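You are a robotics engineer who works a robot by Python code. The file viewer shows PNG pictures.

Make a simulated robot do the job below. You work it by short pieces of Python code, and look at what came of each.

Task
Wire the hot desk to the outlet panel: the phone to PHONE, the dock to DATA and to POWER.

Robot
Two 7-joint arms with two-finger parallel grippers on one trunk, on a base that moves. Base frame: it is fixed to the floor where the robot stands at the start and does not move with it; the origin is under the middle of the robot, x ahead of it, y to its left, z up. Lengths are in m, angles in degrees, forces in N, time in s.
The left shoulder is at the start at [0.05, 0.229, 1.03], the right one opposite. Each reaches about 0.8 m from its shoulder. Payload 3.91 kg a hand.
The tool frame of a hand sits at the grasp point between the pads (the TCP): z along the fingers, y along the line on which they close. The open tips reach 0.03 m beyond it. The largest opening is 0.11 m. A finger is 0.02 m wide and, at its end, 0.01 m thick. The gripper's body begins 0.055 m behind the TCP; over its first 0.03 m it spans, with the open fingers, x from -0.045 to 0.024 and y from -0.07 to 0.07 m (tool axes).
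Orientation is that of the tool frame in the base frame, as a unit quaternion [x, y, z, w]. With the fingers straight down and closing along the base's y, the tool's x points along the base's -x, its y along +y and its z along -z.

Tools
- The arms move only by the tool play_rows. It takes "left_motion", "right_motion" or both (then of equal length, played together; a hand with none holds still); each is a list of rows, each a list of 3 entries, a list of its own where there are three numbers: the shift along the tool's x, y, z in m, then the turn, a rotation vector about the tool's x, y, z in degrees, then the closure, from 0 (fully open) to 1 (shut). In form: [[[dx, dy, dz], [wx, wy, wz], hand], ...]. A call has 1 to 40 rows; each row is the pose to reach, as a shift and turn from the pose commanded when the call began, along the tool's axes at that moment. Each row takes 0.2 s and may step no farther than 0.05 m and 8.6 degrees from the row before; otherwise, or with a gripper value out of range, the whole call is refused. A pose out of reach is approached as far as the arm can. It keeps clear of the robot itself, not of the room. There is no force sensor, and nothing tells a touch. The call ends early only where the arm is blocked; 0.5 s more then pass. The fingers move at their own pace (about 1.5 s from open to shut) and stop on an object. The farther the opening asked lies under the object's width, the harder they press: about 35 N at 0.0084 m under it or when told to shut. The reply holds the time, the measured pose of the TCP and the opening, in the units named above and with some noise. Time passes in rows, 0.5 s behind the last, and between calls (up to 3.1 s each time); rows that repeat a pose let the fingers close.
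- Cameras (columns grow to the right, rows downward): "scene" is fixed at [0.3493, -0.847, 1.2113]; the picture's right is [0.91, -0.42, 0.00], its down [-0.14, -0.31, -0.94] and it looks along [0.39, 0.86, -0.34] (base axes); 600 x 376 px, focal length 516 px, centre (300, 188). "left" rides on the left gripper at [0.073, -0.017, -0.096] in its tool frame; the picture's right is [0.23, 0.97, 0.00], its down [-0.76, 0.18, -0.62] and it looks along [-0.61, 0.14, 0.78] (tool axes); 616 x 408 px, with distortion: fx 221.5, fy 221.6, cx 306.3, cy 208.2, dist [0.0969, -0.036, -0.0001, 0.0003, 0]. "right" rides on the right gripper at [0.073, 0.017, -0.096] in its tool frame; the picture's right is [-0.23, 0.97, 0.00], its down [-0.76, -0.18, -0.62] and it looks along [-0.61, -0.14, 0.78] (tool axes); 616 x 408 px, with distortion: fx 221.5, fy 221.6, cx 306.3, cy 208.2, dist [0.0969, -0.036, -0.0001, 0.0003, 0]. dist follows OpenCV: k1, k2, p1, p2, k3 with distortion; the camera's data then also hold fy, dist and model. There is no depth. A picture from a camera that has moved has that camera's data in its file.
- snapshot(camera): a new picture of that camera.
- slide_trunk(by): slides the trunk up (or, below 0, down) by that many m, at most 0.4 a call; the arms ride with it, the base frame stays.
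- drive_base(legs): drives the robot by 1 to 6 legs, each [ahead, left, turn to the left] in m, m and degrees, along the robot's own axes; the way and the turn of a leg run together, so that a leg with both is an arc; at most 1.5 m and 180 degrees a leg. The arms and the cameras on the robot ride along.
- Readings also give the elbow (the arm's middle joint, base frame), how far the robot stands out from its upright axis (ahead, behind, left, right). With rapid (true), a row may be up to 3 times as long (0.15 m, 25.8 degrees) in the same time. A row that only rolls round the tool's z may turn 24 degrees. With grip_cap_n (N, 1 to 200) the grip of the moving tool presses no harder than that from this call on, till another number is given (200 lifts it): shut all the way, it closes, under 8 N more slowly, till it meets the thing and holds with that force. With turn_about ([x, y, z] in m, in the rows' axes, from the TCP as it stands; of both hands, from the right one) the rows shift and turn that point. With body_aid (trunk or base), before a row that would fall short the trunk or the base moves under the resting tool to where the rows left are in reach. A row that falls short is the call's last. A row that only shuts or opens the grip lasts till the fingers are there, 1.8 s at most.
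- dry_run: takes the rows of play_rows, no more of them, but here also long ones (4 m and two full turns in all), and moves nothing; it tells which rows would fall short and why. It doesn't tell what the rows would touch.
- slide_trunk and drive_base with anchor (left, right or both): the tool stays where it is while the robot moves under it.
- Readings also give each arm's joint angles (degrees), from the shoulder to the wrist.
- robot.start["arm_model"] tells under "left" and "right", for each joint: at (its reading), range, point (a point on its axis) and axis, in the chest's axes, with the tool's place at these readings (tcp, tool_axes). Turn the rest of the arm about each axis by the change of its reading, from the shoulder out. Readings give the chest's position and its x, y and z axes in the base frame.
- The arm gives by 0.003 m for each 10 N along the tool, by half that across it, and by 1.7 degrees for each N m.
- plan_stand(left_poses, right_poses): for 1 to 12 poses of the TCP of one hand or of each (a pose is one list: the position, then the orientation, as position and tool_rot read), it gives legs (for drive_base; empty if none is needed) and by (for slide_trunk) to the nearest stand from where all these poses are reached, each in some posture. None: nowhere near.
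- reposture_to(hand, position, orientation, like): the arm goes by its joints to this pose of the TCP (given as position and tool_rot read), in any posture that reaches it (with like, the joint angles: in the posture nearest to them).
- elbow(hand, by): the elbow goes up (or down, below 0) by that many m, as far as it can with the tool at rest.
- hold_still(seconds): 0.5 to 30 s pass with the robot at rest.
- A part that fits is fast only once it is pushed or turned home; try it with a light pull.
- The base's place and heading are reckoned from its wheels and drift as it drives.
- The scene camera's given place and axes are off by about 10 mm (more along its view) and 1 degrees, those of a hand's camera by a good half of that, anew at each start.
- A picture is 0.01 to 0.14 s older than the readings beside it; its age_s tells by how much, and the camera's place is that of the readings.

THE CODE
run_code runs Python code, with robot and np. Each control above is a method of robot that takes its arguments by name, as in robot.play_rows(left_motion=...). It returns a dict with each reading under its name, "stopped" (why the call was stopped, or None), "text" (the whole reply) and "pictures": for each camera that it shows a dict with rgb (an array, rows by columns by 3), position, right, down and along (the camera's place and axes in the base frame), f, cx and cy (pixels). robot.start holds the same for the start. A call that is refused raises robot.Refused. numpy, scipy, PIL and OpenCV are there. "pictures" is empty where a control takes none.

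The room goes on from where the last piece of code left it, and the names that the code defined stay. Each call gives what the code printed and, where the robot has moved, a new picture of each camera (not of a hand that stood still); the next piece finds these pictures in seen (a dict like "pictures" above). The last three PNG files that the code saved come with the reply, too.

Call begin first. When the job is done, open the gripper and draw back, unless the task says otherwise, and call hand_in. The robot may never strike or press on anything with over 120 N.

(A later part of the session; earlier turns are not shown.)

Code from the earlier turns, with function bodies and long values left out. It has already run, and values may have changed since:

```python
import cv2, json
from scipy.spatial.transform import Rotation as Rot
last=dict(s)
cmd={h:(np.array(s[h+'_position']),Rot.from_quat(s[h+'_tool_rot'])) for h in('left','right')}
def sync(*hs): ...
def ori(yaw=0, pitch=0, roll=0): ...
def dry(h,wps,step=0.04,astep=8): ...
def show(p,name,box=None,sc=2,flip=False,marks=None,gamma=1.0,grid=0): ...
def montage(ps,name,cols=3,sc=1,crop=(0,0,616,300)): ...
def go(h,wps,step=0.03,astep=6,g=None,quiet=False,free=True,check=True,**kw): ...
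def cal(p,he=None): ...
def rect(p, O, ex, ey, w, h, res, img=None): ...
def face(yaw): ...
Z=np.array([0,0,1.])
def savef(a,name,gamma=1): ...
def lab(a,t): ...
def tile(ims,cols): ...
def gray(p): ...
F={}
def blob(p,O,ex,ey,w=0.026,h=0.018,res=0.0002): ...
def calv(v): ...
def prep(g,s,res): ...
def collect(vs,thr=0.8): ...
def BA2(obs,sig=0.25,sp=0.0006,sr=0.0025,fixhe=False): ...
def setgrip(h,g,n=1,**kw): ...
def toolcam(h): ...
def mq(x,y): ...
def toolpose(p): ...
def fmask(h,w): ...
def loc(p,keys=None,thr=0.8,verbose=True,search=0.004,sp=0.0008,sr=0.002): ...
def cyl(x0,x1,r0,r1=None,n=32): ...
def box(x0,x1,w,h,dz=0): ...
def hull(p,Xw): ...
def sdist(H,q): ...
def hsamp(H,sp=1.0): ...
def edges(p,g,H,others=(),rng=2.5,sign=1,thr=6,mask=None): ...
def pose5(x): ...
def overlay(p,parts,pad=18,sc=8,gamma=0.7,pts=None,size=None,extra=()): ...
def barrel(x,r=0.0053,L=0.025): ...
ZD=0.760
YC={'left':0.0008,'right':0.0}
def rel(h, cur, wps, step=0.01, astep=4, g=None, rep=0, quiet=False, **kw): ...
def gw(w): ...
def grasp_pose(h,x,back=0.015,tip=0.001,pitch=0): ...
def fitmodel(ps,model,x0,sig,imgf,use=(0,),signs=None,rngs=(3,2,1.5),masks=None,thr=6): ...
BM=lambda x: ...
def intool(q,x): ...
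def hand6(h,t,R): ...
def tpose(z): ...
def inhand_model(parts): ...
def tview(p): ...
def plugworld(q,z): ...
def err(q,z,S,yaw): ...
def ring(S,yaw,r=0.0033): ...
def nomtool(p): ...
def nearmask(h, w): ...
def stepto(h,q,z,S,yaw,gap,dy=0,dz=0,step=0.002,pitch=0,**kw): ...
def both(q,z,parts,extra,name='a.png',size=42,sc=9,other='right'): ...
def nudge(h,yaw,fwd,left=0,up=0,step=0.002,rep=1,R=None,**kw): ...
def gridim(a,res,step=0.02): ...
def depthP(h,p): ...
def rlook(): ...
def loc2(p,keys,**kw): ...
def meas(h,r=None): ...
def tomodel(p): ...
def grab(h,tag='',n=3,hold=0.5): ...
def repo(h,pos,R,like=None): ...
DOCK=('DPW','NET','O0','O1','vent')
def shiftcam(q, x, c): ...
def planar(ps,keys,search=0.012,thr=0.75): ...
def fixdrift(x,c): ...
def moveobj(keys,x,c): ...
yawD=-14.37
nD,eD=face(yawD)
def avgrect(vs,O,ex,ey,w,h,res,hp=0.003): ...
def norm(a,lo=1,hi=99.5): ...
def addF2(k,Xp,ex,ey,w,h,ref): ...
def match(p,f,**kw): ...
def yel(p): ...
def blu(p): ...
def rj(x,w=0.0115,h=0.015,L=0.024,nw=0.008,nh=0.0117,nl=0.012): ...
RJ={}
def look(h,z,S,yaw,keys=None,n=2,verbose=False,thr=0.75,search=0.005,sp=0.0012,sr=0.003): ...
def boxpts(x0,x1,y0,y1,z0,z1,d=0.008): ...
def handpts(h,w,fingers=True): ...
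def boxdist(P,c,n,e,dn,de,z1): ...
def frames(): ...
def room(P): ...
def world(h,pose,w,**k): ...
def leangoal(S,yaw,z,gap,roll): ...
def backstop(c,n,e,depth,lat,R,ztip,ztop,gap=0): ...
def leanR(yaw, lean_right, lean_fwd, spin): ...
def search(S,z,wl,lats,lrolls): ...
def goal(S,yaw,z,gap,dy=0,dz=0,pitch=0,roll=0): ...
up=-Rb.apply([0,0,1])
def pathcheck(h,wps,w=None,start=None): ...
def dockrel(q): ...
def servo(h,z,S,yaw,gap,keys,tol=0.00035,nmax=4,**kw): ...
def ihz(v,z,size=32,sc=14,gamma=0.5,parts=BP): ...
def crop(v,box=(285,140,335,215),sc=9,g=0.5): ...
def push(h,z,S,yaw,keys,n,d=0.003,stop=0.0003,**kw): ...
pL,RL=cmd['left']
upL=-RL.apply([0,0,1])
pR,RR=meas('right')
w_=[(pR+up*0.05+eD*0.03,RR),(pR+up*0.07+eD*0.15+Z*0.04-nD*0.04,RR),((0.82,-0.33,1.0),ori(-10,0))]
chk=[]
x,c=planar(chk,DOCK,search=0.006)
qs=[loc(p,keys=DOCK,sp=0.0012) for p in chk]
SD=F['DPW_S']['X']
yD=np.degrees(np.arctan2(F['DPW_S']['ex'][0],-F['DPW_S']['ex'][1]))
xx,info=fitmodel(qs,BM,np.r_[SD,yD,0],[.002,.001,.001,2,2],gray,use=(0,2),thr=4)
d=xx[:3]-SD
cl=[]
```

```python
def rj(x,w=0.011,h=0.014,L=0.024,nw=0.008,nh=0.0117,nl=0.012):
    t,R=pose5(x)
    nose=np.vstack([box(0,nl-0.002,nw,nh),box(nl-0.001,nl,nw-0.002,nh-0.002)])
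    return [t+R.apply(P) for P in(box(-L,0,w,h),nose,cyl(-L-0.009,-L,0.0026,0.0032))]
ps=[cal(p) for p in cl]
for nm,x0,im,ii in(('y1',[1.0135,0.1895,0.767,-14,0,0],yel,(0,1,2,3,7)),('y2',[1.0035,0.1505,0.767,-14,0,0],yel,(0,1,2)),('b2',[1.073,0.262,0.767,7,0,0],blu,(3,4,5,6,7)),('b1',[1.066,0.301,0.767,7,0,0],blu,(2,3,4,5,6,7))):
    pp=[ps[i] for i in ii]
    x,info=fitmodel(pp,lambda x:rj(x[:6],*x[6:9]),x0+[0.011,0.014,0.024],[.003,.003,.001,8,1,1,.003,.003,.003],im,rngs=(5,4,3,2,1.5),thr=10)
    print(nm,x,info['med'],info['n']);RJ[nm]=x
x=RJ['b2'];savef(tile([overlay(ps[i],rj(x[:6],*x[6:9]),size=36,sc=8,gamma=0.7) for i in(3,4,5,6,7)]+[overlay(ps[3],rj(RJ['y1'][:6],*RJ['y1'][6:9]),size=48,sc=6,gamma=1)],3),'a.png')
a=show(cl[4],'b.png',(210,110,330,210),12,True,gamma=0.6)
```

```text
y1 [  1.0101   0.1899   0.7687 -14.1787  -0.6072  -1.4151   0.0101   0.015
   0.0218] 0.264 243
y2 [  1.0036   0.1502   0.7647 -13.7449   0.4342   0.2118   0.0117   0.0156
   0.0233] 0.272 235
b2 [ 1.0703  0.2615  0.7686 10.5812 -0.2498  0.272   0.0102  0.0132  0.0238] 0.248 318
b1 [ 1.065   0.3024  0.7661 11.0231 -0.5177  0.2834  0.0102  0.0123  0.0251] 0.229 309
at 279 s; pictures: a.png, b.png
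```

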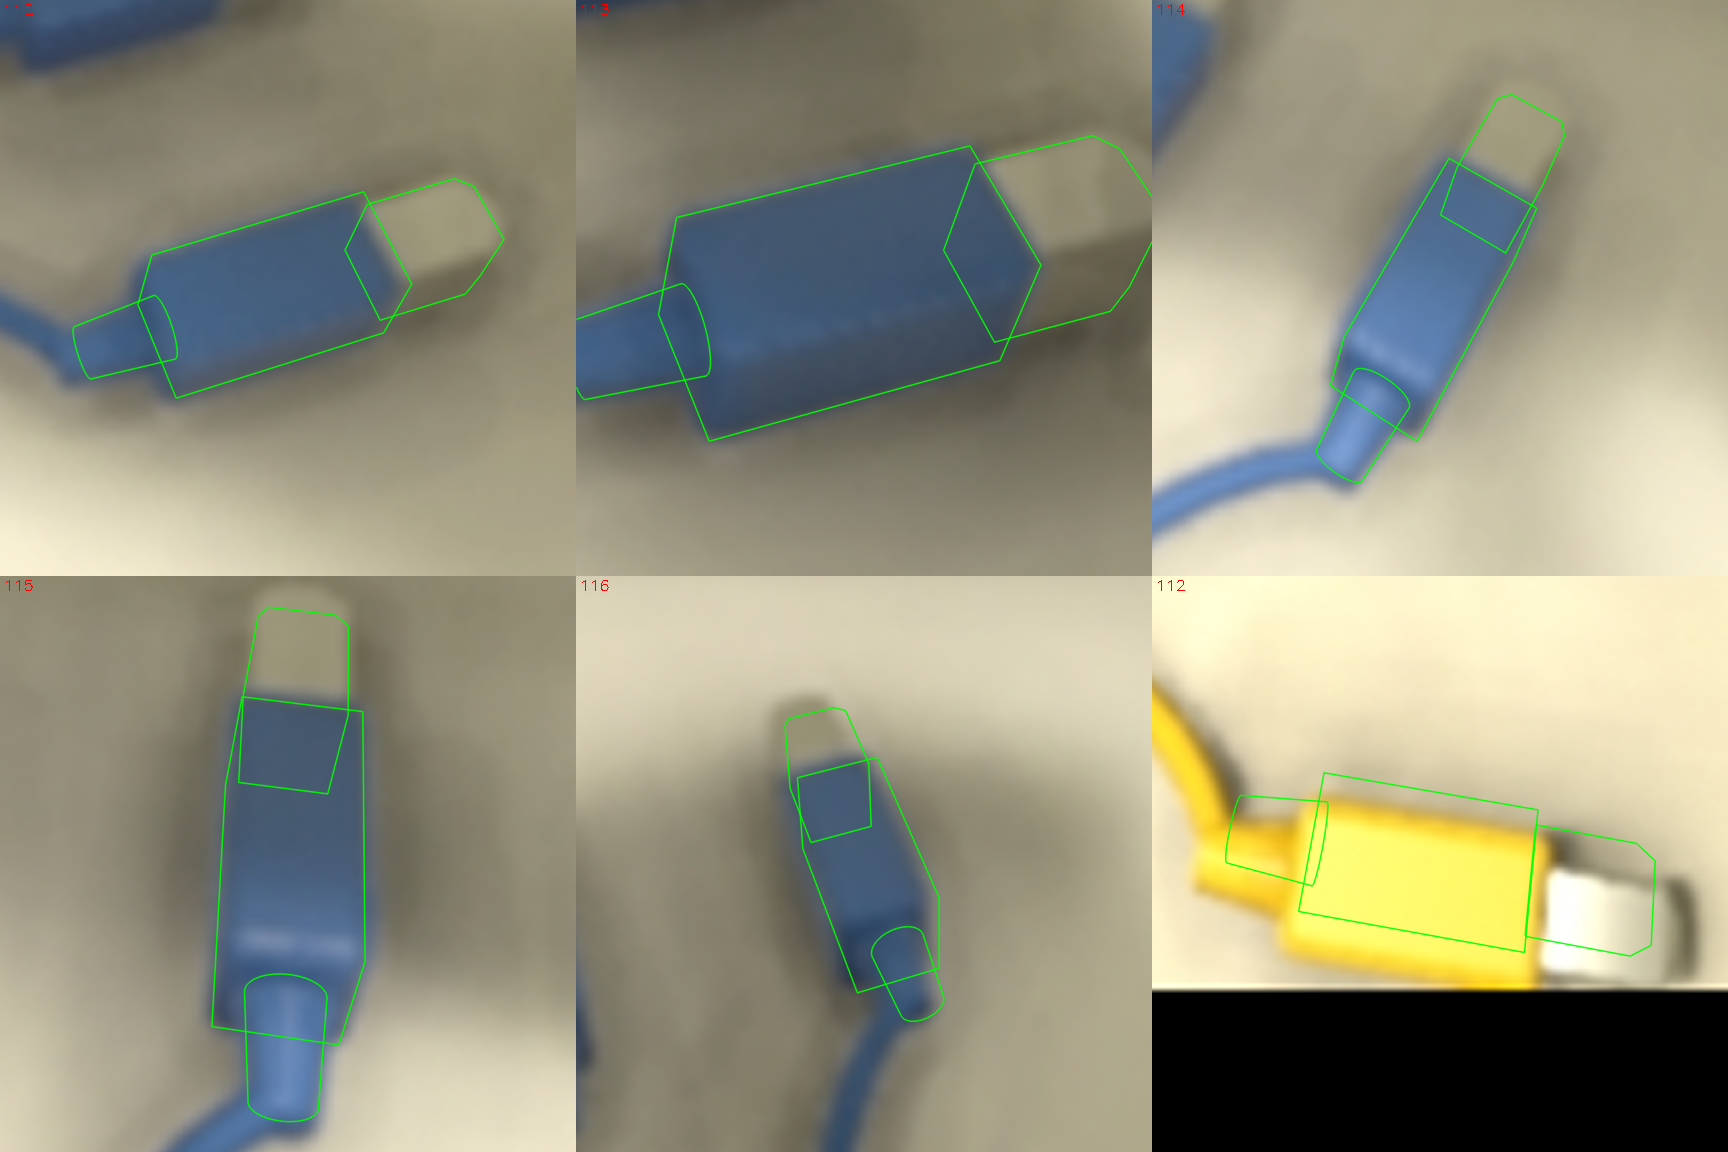

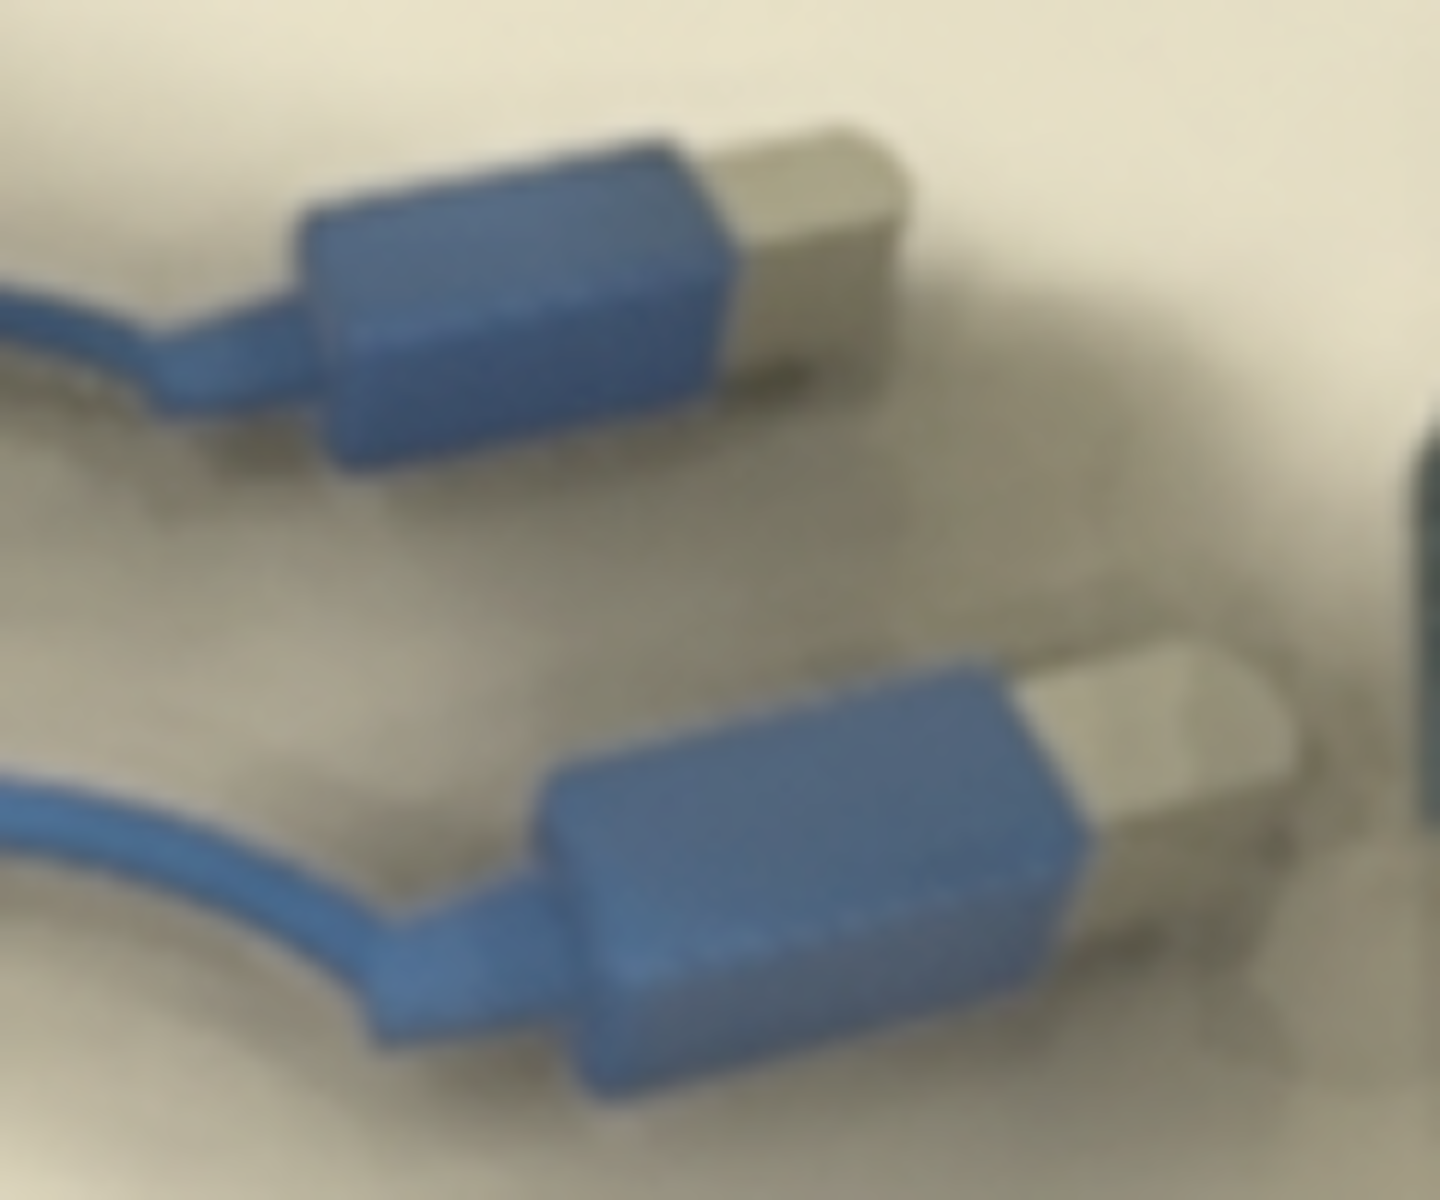

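```python
def blu(p):
    a=p['f32'];return -(a[...,2]-0.8*a[...,0])
def yel(p):
    a=p['f32'];return -(0.8*(a[...,0]+a[...,1])/2-a[...,2])
def fitrj(ps,x0,im,w=0.011,h=0.014,sig=(.003,.003,.0002,6,.3,.3),rngs=(5,3,2,1.5),free=False):
    if free: return fitmodel(ps,lambda x:rj(x[:6],*x[6:9]),np.r_[x0[:6],w,h,0.024],np.r_[sig,.002,.002,.002],im,rngs=rngs,thr=5)
    return fitmodel(ps,lambda x:rj(x,w,h,LRJ),x0[:6],sig,im,rngs=rngs,thr=5)
for i in(3,4,5,6):
    for nm in('b1','b2'):
        x0=RJ[nm][:6].copy();x0[2]=0.767;x0[4:]=0
        x,info=fitrj([ps[i]],x0,blu,free=True);print(i,nm,x,info['med'])
for i in(0,1,2):
    x0=RJ['y1'][:6].copy();x0[2]=0.767;x0[4:]=0;x0[0]=1.0125
    x,info=fitrj([ps[i]],x0,yel,free=True);print(i,'y1',x,info['med'])
```

```text
3 b1 [ 1.0611  0.3007  0.767  10.7944 -0.0002  0.0028  0.0104  0.0136  0.0234] 0.102
3 b2 [ 1.0693  0.2633  0.767  10.9746 -0.0188  0.017   0.0076  0.0142  0.0243] 0.116
4 b1 [ 1.064   0.3011  0.767   9.2772 -0.0162  0.0038  0.0092  0.0136  0.0245] 0.134
4 b2 [ 1.0709  0.2625  0.767  10.3374  0.0025 -0.005   0.0104  0.0145  0.0241] 0.114
5 b1 [ 1.0638  0.3029  0.767  11.6388 -0.0189  0.0091  0.0085  0.0153  0.0245] 0.103
5 b2 [ 1.0719  0.2625  0.767  10.5301 -0.0026 -0.0256  0.0106  0.015   0.0234] 0.1
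6 b1 [ 1.0642  0.3021  0.767  11.1333 -0.0014 -0.0089  0.01    0.0136  0.0242] 0.123
6 b2 [ 1.0726  0.2619  0.767  11.7885 -0.0012  0.0746  0.0107  0.0169  0.0238] 0.107
0 y1 [  1.0126   0.1892   0.767  -14.4455  -0.0037   0.0003   0.0098   0.0142
   0.0239] 0.089
1 y1 [  1.0125   0.1902   0.767  -14.6349  -0.0038  -0.0025   0.009    0.015
   0.024 ] 0.06
2 y1 [  1.0128   0.1893   0.767  -13.9445  -0.0163  -0.0135   0.0104   0.0152
   0.0238] 0.094
at 279 s; pictures: none, as the robot has not moved
```

```python
LRJ=0.024
def rj(x,w=0.010,h=0.014,L=0.024,nw=None,nh=None,nl=0.012):
    if nw is None: nw,nh=(0.008,0.0117) if h>w else (0.0117,0.008)
    t,R=pose5(x)
    nose=np.vstack([box(0,nl-0.004,nw,nh),box(nl-0.001,nl,nw-0.002,nh-0.002)])
    return [t+R.apply(P) for P in(box(-L,0,w,h),nose,cyl(-L-0.009,-L,0.0026,0.0032))]
def approach(h,x,im,flat,back,tip,op,pitch=0,high=0.03):
    w,hh=(0.014,0.010) if flat else (0.010,0.014)
    x=np.array(x[:6],float);x[2]=ZD+hh/2;x[4:]=0
    gp,gR=grasp_pose(h,x,back,tip,pitch);setgrip(h,gw(op))
    wps=[(gp+Z*high,gR)];pathcheck(h,wps);go(h,wps,step=0.02)
    for dz in(0.012,0.0):
        p=grab(h,'pick');q=cal(p);x,info=fitrj([q],x,im,w,hh,rngs=(6,4,2,1.5));gp,gR=grasp_pose(h,x,back,tip,pitch);tp,tR=toolpose(q)
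        print('plug',x,info['med'],info['n'],'move',((gp-tp)*1e3).round(1),(gR*tR.inv()).as_rotvec(degrees=True).round(1))
        assert info['med']<0.4 and info['n']>40
        rel(h,(tp,tR),[(gp+Z*dz,gR if dz else tR)],step=0.006,rep=1,quiet=True)
    p=grab(h,'pick');q=cal(p);x,info=fitrj([q],x,im,w,hh,rngs=(4,2,1.5));z0=hand6(h,*intool(q,x));print('in tool',z0,info['med'],info['n'])
    savef(overlay(q,rj(x,w,hh),size=45,sc=9),'a.png')
    return x,z0
xb1,z0=approach('left',[1.064,0.302,0.767,11,0,0],blu,False,0.012,0.0065,0.026)
setgrip('left',1.0)
```

```text
left width 0.0261 None
{'desk': 0.036}
left t 282.3 pos [1.0544 0.2995 0.8246] err mm [ 2.   0.6 -1.9] rot err [-0.1  0.1  0.2] w 0.0261 J [94.7, 39.9, -105.1, 61.3, -80.9, 81.3, -144.3]
plug [ 1.0627  0.3044  0.767  11.2932 -0.0042 -0.1762] 0.112 72 move [ -0.2  -0.7 -28.5] [-0.1 -0.   0.1]
plug [ 1.0638  0.3027  0.7671 11.3822 -0.0318 -0.4577] 0.172 78 move [ -1.1  -0.1 -12.2] [-0.  -0.1  0.3]
in tool [-0.0123  0.0013  0.0305  1.1978 -0.0417 -0.7141] 0.184 77
left width 0.0108 None
at 287 s; pictures: scene, left, a.png
```

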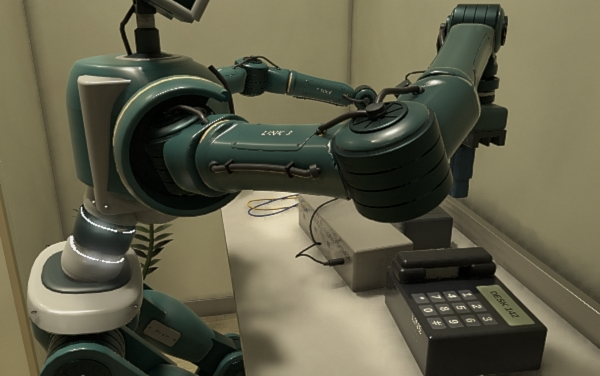

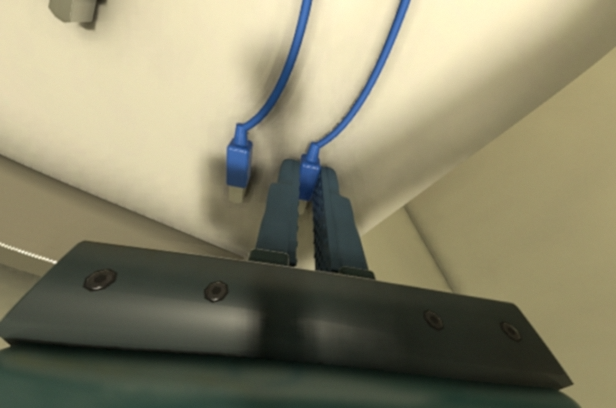

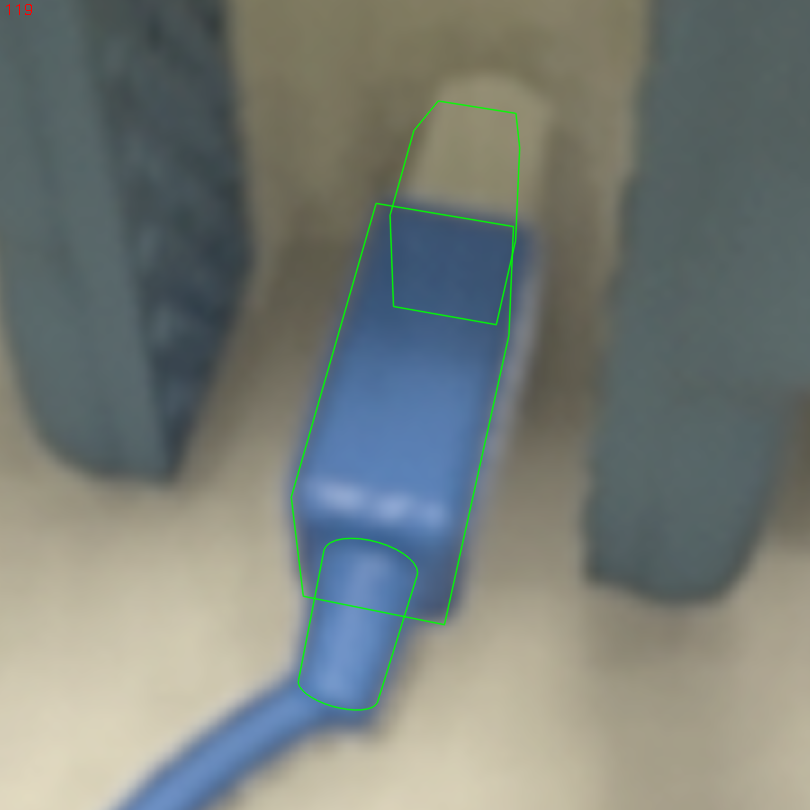

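```python
def about(pose,pt_tool,axis,ang,newc=None):
    p,R=pose;c=p+R.apply(pt_tool);Q=Rot.from_rotvec(np.array(axis)*np.radians(ang))*R
    c2=c if newc is None else np.array(newc);return c2-Q.apply(pt_tool),Q
def rollwps(h,x,ang,hc,shift=0.0):
    sync(h);P=cmd[h];n,e=face(x[3]);pt=np.array([0,YC[h],0.0305]);c=P[0]+P[1].apply(pt);c0=c.copy();c0[2]=ZD+0.020
    wps=[about(P,pt,n,0,c0)]
    for f_ in np.linspace(0,1,9)[1:]: wps.append(about(P,pt,n,ang*f_,c0-e*shift*f_))
    c1=c0-e*shift;c1[2]=ZD+hc;wps.append(about(P,pt,n,ang,c1));return wps
wps=rollwps('left',xb1,-52,0.0135)
print(wps[-1][1].apply([0,0,1]));pathcheck('left',[wps[0],wps[4],wps[-2],wps[-1]]);print(dry('left',wps))
go('left',wps,step=0.004,astep=4)
p=grab('left','roll');tp,tR=toolpose(cal(p));print(room(world('left',(tp,tR),0.0108)),last['left_elbow'])
show(p,'a.png',(240,110,380,250),7,True,gamma=0.7);
```

```text
[ 0.1672 -0.7701 -0.6157]
{'rail': 0.056, 'desk': 0.007}
{'desk': 0.014}
{'desk': 0.009}
{'desk': 0.002}
every row is in reach
left t 291.4 pos [1.0447 0.3237 0.7923] err mm [-1.5  0.7 -0.6] rot err [-0.1  0.2 -0. ] w 0.0108 J [47.9, 39.8, -19.4, 51.4, -87.2, 90.4, -172.6]
{'wall': np.float64(0.108), 'rail': np.float64(0.096), 'dock': np.float64(0.231), 'panel': np.float64(0.263), 'phone': np.float64(0.587), 'handset': np.float64(0.592), 'desk': np.float64(0.004)} [0.7227, 0.4197, 0.8934]
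at 292 s; pictures: scene, left, a.png
```

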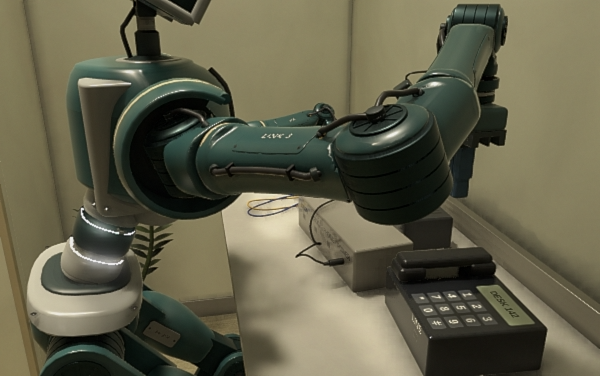

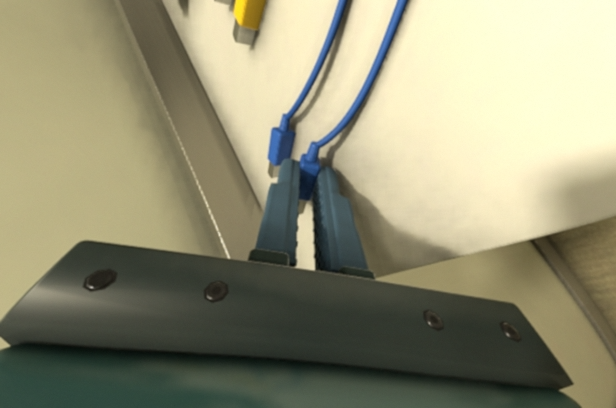

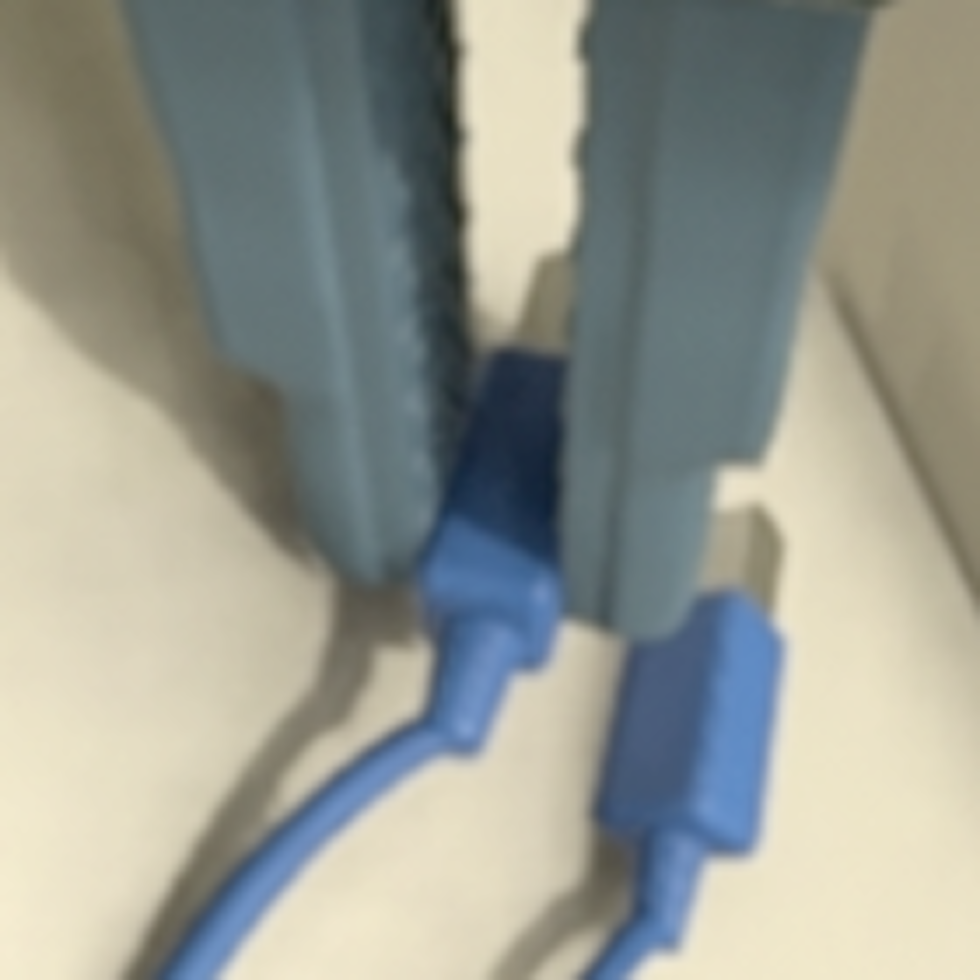

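```python
setgrip('left',gw(0.0155))
pa=grab('left','roll',n=2)
sync('left');P=cmd['left'];u=-P[1].apply([0,0,1])
go('left',[(P[0]+u*0.006,P[1])],step=0.002)
pb=grab('left','roll',n=2)
go('left',[(P[0]+u*0.02,P[1])],step=0.003)
pc=grab('left','roll',n=2)
montage([pa,pb,pc],'a.png',sc=5,crop=(250,110,370,230))
```

```text
left width 0.0159 None
left t 294.2 pos [1.0446 0.3288 0.7978] err mm [0.7 0.8 1.3] rot err [ 0.  -0.1  0.2] w 0.0159 J [48.0, 39.8, -17.8, 51.5, -88.2, 91.6, -172.5]
left t 295.9 pos [1.0419 0.3365 0.8051] err mm [ 0.3 -2.3  0. ] rot err [0. 0. 0.] w 0.0159 J [48.4, 40.9, -17.5, 51.5, -87.6, 92.8, -172.5]
at 296 s; pictures: scene, left, a.png
```

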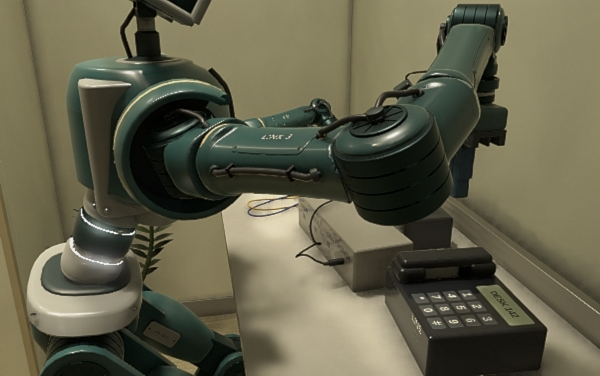

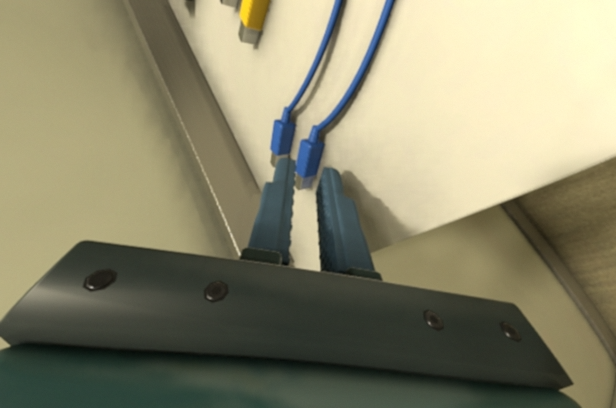

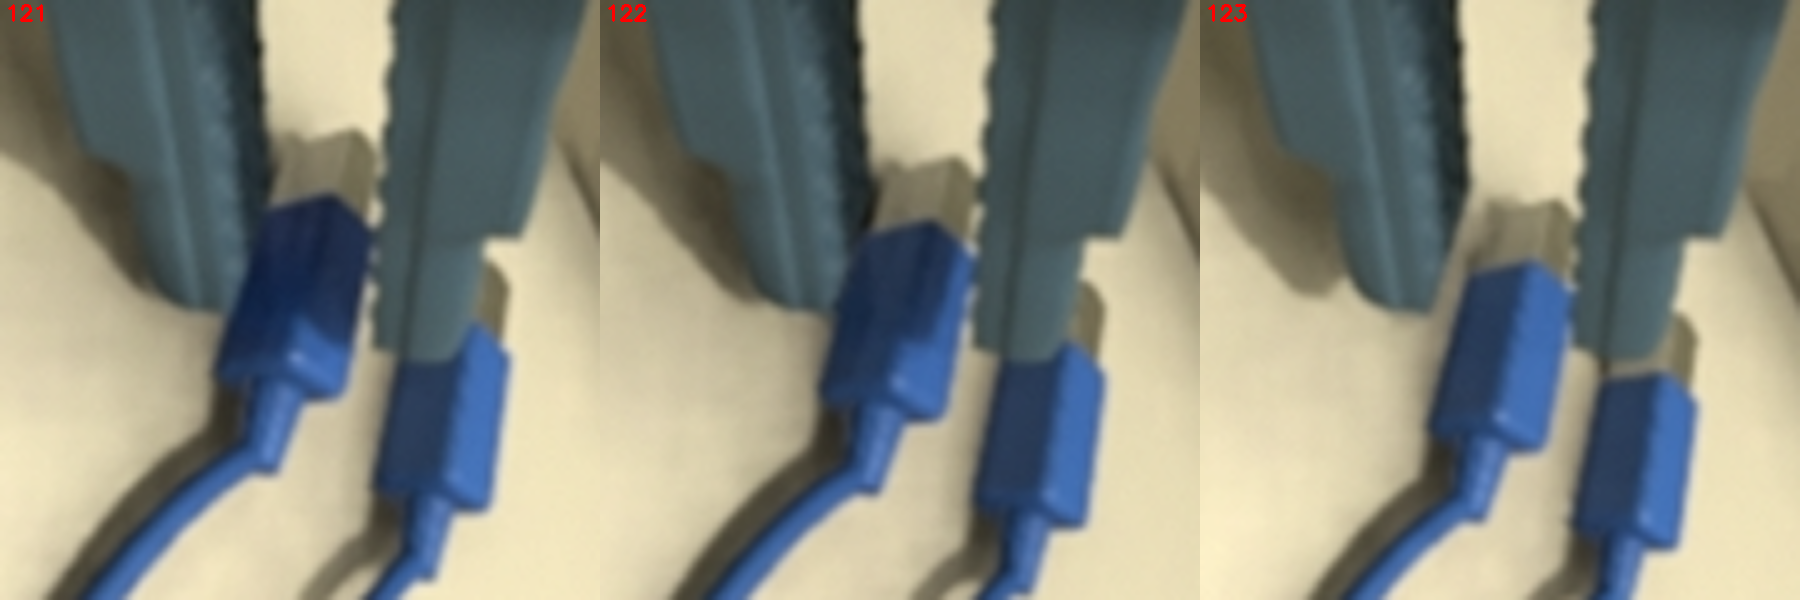

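```python
sync('left');P=cmd['left']
go('left',[(P[0]+Z*0.05,P[1]),((1.02,0.30,0.88),ori(11,0,-25)),((0.95,0.25,0.93),ori(0,0))],step=0.015,astep=5)
print(last['left_elbow'])
go('left',[((0.88,0.24,0.97),ori(-5,-5))])
p=grab('left','top');print(last['left_elbow'])
def topview(p,O=(0.88,0.2,0.763),w=0.5,h=0.5,res=0.0005,name='a.png'):
    a=rect(cal(p),O,[0,-1,0],[1,0,0],w,h,res)[0].clip(0,255);a=np.ascontiguousarray(a);H,W=a.shape[:2]
    for xx in np.arange(0.4,1.3,0.05):
        for yy in np.arange(-0.6,0.6,0.05):
            u,v=int(W/2-(yy-O[1])/res),int(H/2-(xx-O[0])/res);cv2.circle(a,(u,v),2,(255,0,0),-1)
            cv2.putText(a,'%.2f'%yy,(u-15,12),0,0.4,(255,0,0),1)
        cv2.putText(a,'%.2f'%xx,(2,v+4),0,0.4,(255,0,0),1)
    if name: savef(a,name)
    return a
topview(p);
```

```text
left t 300.3 pos [0.9485 0.2509 0.9303] err mm [-1.5  0.9  0.3] rot err [-0.  -0.1  0.3] w 0.0159 J [84.8, 49.8, -68.3, 94.2, -92.2, 108.0, -132.1]
[0.7484, 0.4507, 1.0292]
left t 301.4 pos [0.8807 0.24   0.9688] err mm [ 0.7  0.  -1.2] rot err [ 0.1 -0.3  0. ] w 0.0159 J [102.4, 55.0, -83.5, 104.9, -74.7, 107.1, -128.0]
[0.7205, 0.4691, 1.0809]
at 302 s; pictures: scene, left, a.png
```

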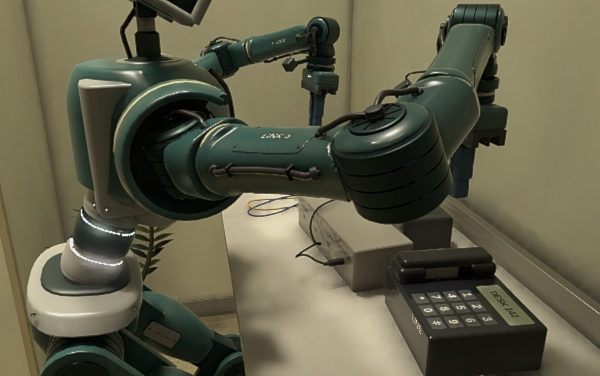

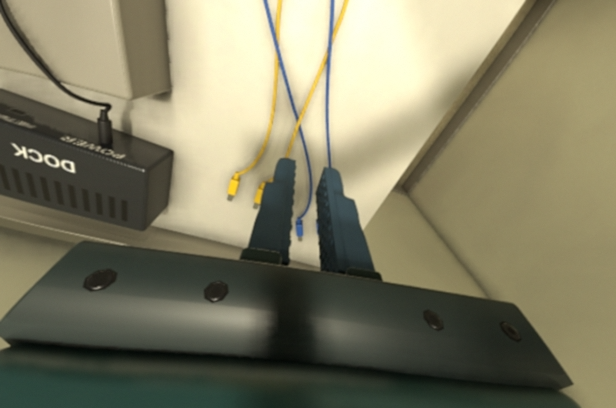

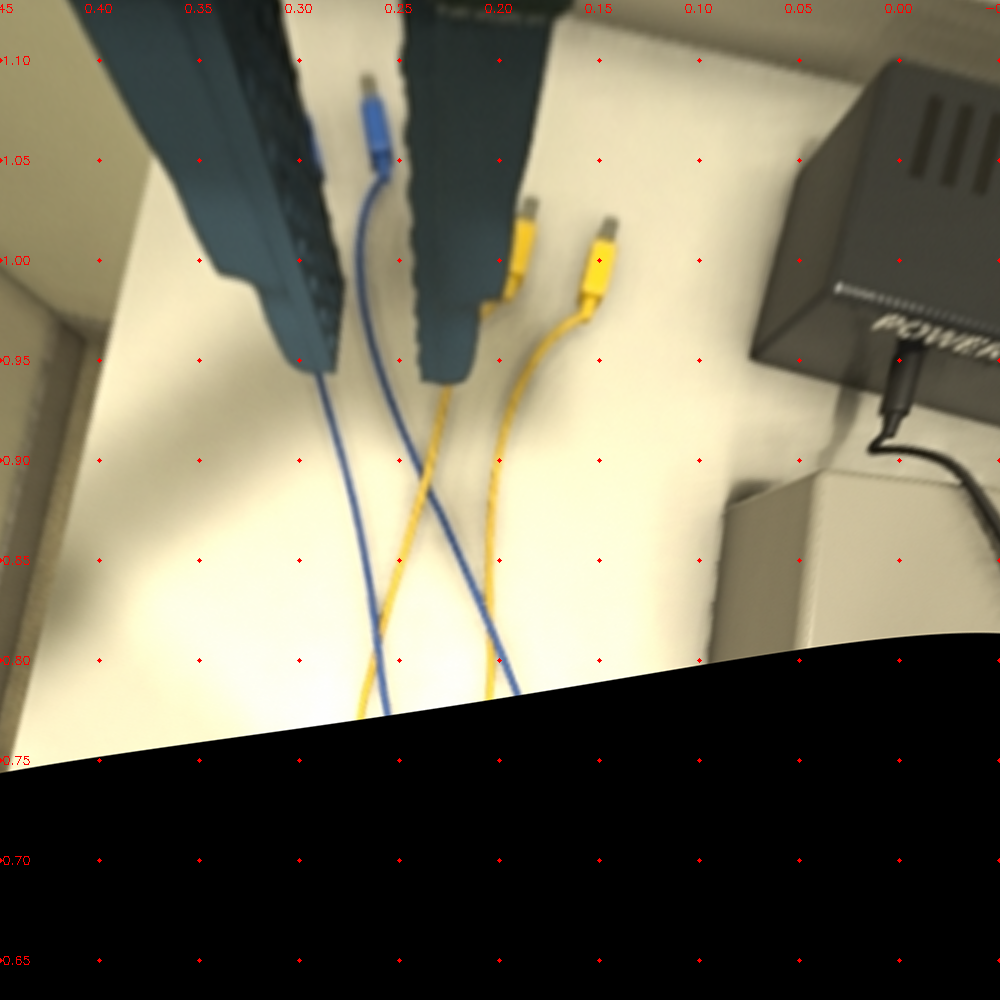

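```python
WRJ,HRJ=0.011,0.014
def approach(h,x,im,flat,back,tip,op,pitch=0,high=0.03):
    w,hh=(HRJ,WRJ) if flat else (WRJ-0.0005,HRJ)
    x=np.array(x[:6],float);x[2]=ZD+hh/2;x[4:]=0
    gp,gR=grasp_pose(h,x,back,tip,pitch);setgrip(h,gw(op))
    wps=[(gp+Z*high,gR)];pathcheck(h,wps);go(h,wps,step=0.02)
    for dz in(0.014,0.0):
        p=grab(h,'pick',n=2);q=cal(p);x,info=fitrj([q],x,im,w,hh,sig=(.006,.006,.0002,8,.3,.3),rngs=(10,6,4,2,1.5) if dz else (5,3,2,1.5));gp,gR=grasp_pose(h,x,back,tip,pitch);tp,tR=toolpose(q)
        print('plug',x,info['med'],info['n'],'move',((gp-tp)*1e3).round(1),(gR*tR.inv()).as_rotvec(degrees=True).round(1))
        savef(overlay(q,rj(x,w,hh),size=45,sc=9),'a.png')
        assert info['med']<0.4 and info['n']>40
        rel(h,(tp,tR),[(gp+Z*dz,gR if dz else tR)],step=0.006,rep=1,quiet=True)
    p=grab(h,'pick',n=2);q=cal(p);x,info=fitrj([q],x,im,w,hh,rngs=(4,2,1.5));z0=hand6(h,*intool(q,x));print('in tool',z0,info['med'],info['n'])
    savef(overlay(q,rj(x,w,hh),size=45,sc=9),'a.png')
    return x,z0
xb1,z0=approach('left',[1.064,0.302,0.767,11,0,0],blu,False,0.012,0.005,0.026)
setgrip('left',1.0)
sync('left');P=cmd['left'];d=np.array([-0.010,0.034,0]);Q=Rot.from_euler('z',8,degrees=True)*P[1]
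go('left',[(P[0]+Z*0.012,P[1]),(P[0]+d+Z*0.012,Q),(P[0]+d+Z*0.0007,Q)],step=0.006)
setgrip('left',gw(0.024))
go('left',[(P[0]+d+Z*0.04,Q)],step=0.01)
xy1,z0=approach('left',[1.0125,0.1895,0.767,-14.3,0,0],yel,False,0.012,0.0055,0.026)
setgrip('left',1.0)
```

```text
left width 0.0259 None
{'desk': 0.035}
left t 305.2 pos [1.0531 0.2993 0.8227] err mm [ 0.7  0.4 -2.3] rot err [ 0.1  0.  -0.2] w 0.0259 J [86.6, 40.6, -89.4, 61.4, -91.5, 87.4, -144.2]
plug [ 1.0642  0.2985  0.767  13.5096 -0.0198 -0.3552] 0.23 77 move [ -0.3  -4.6 -28.1] [-0.1  0.1  2.8]
plug [ 1.0643  0.2976  0.767  13.934  -0.0049 -0.272 ] 0.168 81 move [  0.1   0.2 -14.7] [-0.   0.   0.5]
in tool [-0.0125  0.001   0.0285 -0.0881 -0.091  -0.3461] 0.272 84
left width 0.011 None
left t 311.8 pos [1.0422 0.3286 0.7956] err mm [ 0.1  1.  -1.1] rot err [-0.2  0.4 -0. ] w 0.011 J [83.5, 44.5, -89.4, 62.8, -92.1, 84.6, -135.9]
left width 0.0235 None
left t 314.0 pos [1.041  0.327  0.8378] err mm [-1.1 -0.6  1.8] rot err [ 0.  -0.2  0.2] w 0.0235 J [87.4, 45.5, -88.4, 65.0, -91.9, 88.7, -134.8]
left width 0.0257 None
{'desk': 0.035}
left t 316.6 pos [1.0034 0.1925 0.8246] err mm [ 2.8  0.9 -0.9] rot err [0.1 0.5 0. ] w 0.0257 J [87.8, 37.6, -91.2, 79.5, -91.0, 87.6, -148.2]
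plug [  1.0135   0.1885   0.7671 -14.1206  -0.0308  -0.3571] 0.189 75 move [ -1.3  -1.9 -29. ] [ 0.  -0.4  0.2]
plug [  1.0129   0.1894   0.767  -13.5382  -0.0318  -0.3207] 0.135 81 move [ -0.4   0.4 -14.1] [0.1 0.  0.7]
in tool [-0.0117  0.0011  0.027   0.0852  0.0467  0.0565] 0.115 87
left width 0.0107 None
at 321 s; pictures: scene, left, a.png
```

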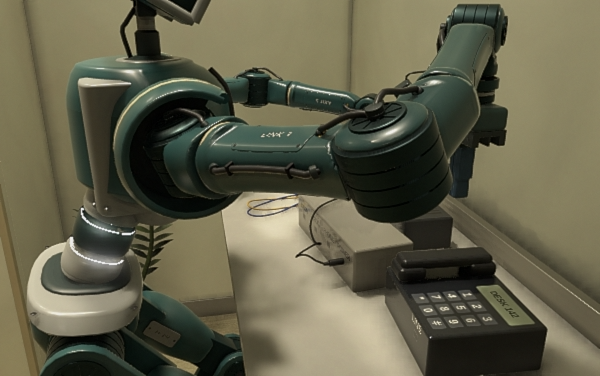

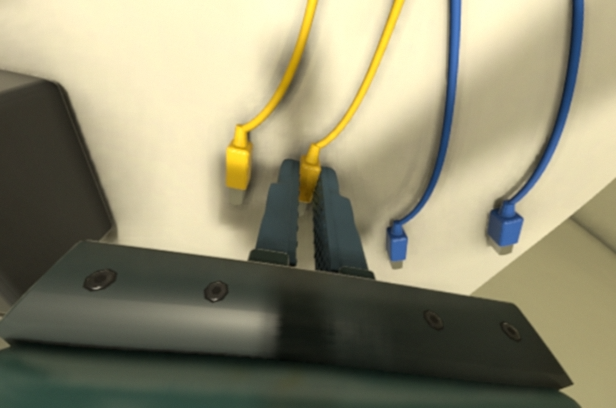

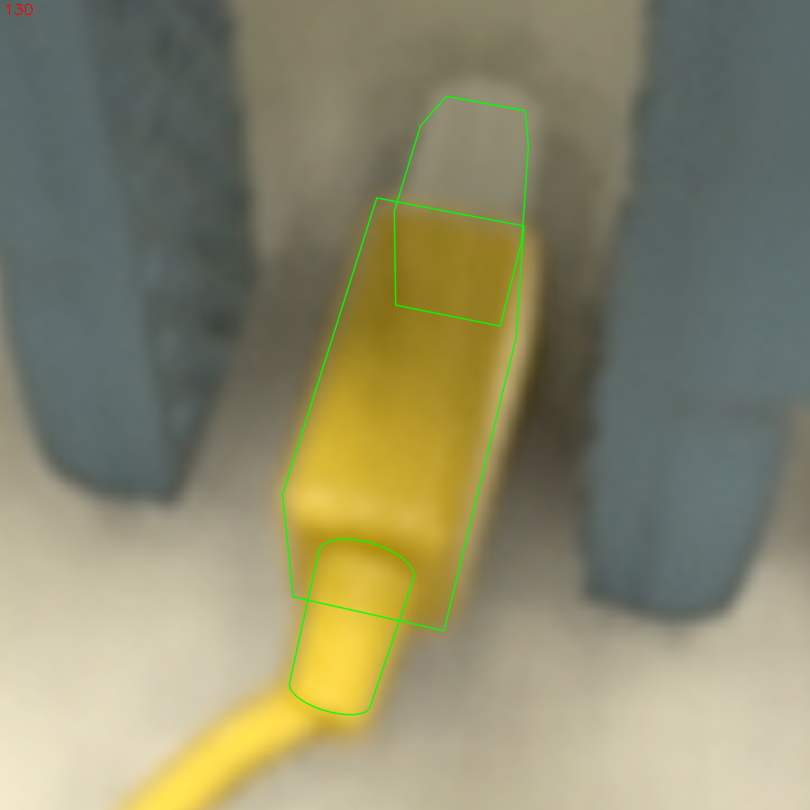

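```python
sync('left');P=cmd['left']
tgt=np.array([1.000,0.295,P[0][2]]);Q=ori(17,0)
go('left',[(P[0]+[-0.005,0,0.035],P[1]),(tgt+[-0.005,0,0.035],Q),(tgt+Z*0.012,Q)],step=0.008)
p=grab('left','top',n=1)
topview(p,O=(1.0,0.28,0.763),w=0.25,h=0.25,res=0.0003);
```

```text
left t 325.7 pos [1.001  0.2935 0.8057] err mm [ 1.  -1.5 -0.3] rot err [ 0.   0.  -0.1] w 0.0107 J [85.1, 49.7, -90.2, 79.8, -92.4, 85.6, -128.8]
at 326 s; pictures: scene, left, a.png
```

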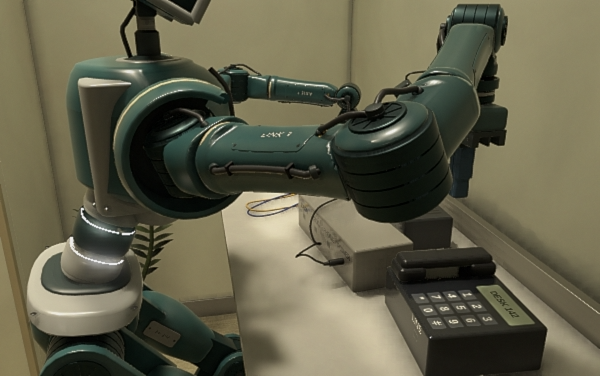

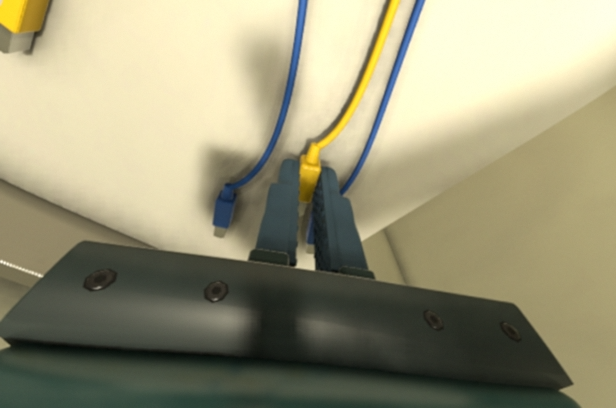

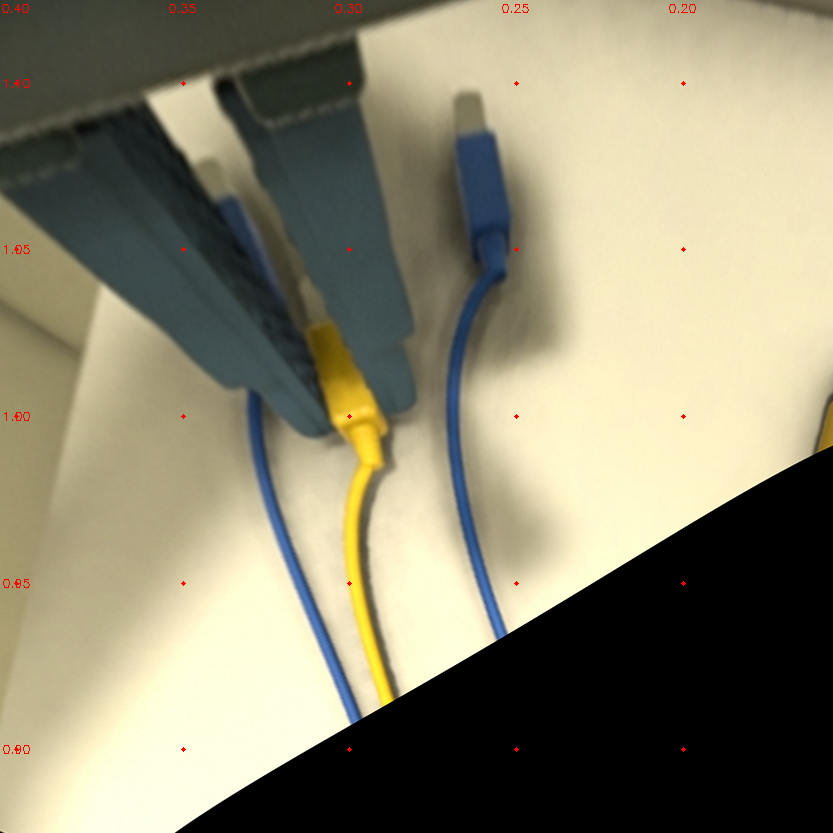

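```python
go('left',[(tgt+Z*0.0008,Q)],step=0.004)
setgrip('left',gw(0.022))
go('left',[(tgt+Z*0.06,Q)],step=0.012)
p=grab('left','top',n=1);topview(p,O=(1.0,0.28,0.763),w=0.25,h=0.25,res=0.0003)
setgrip('left',1.0)
fp,fd,fh=frames();yD=np.degrees(np.arctan2(fd[1][1],fd[1][0]))
pp=fd[0]+fd[2]*0.072-fd[1]*0.020
wps=[((0.96,0.2,0.93),ori(0,0)),(np.r_[pp[:2],0.93],ori(yD,0)),(np.r_[pp[:2],0.825],ori(yD,0))]
pathcheck('left',wps);go('left',wps,step=0.02)
p=grab('left','push');q=loc(p,keys=DOCK,sp=0.0012);t,R=toolpose(q);print('finger edge before face',-(t-fd[0])@fd[1]-0.01)
```

```text
left t 327.2 pos [0.9989 0.2964 0.7957] err mm [-1.1  1.4  0.9] rot err [-0.1 -0.   0.3] w 0.0107 J [84.0, 49.9, -90.5, 79.6, -92.8, 84.4, -128.6]
left width 0.0217 None
left t 329.4 pos [1.0009 0.295  0.8546] err mm [ 0.9 -0.   0.6] rot err [ 0.   0.  -0.2] w 0.0217 J [89.5, 50.1, -89.0, 80.4, -90.5, 90.6, -128.7]
left width 0.0002 None
{}
{}
{'dock': 0.01, 'panel': 0.019, 'desk': 0.035}
left t 336.4 pos [ 0.889  -0.0804  0.8243] err mm [ 0.6 -0.3 -0.7] rot err [0.2 0.1 0. ] w 0.0002 J [87.4, 2.6, -92.1, 79.0, -92.1, 87.6, -113.8]
view 133 n 4 shift [-2.15 -1.18 -0.26] rot [ 0.04  0.01 -0.  ] rms 0.157 ['DPWt', 'DPWw0', 'DPWw1', 'DPWw2']
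finger edge before face 0.010793681375348427
at 337 s; pictures: scene, left, a.png
```

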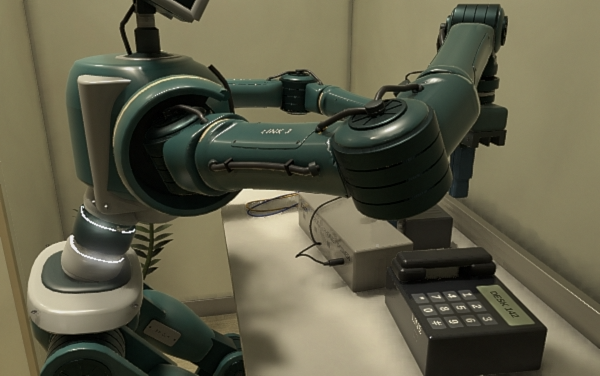

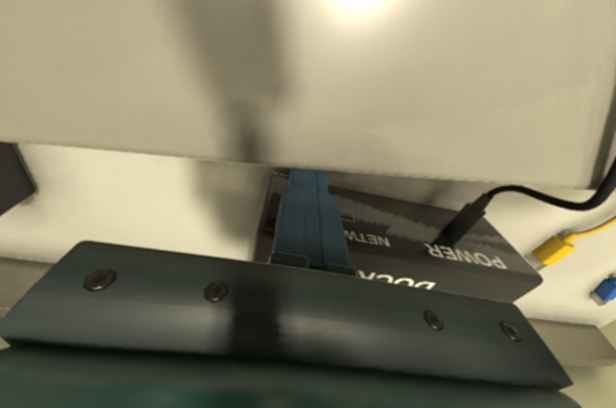

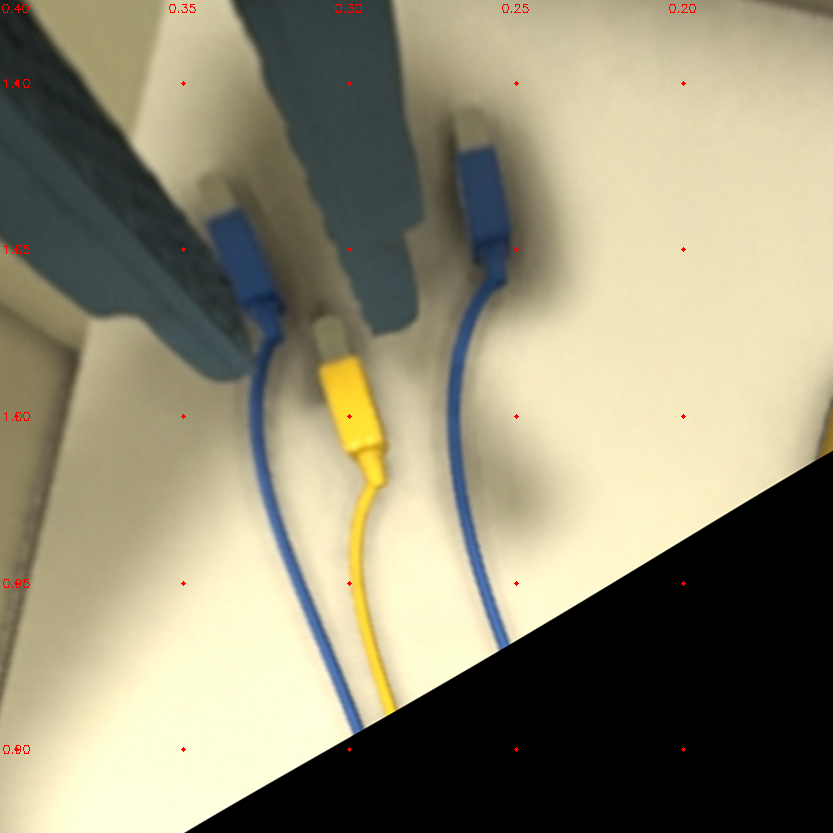

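```python
nudge('left',yD,0.029,step=0.002)
nudge('left',yD,-0.010,step=0.004)
nudge('left',yD,0,0,0.08,step=0.015)
setgrip('left',0.0)
go('left',[((0.895,-0.01,0.91),ori(-14,3))]);pa=grab('left','dock')
go('left',[((0.875,0.02,0.92),ori(-30,8))]);pb=grab('left','dock')
O=fd[0]+fd[1]*0.05;O[2]=0.828
savef(gridim(rect(cal(pa),O,fd[2],fd[1],0.26,0.2,0.00025)[0],0.00025,0.01),'a.png',0.7)
```

```text
left asked [28.1 -7.3  0. ] got [27.6 -7.7 -0.3] rot [0. 0. 0.] w 0.0002
left asked [-9.7  2.5  0. ] got [-10.2   3.    0. ] rot [-0.    0.   -0.11] w 0.0002
left asked [ 0.  0. 80.] got [ 1.   0.5 79.9] rot [ 0.   -0.    0.11] w 0.0002
left width 0.11 None
left t 345.8 pos [ 0.8943 -0.011   0.9106] err mm [-0.7 -1.   0.6] rot err [-0.2 -0.6 -0.2] w 0.11 J [95.2, 16.3, -86.2, 92.8, -87.9, 93.6, -113.2]
left t 347.2 pos [0.8744 0.0207 0.9187] err mm [-0.6  0.7 -1.3] rot err [-0.3 -0.1  0.3] w 0.11 J [95.4, 24.9, -84.4, 105.4, -89.8, 91.5, -124.8]
at 348 s; pictures: scene, left, a.png
```

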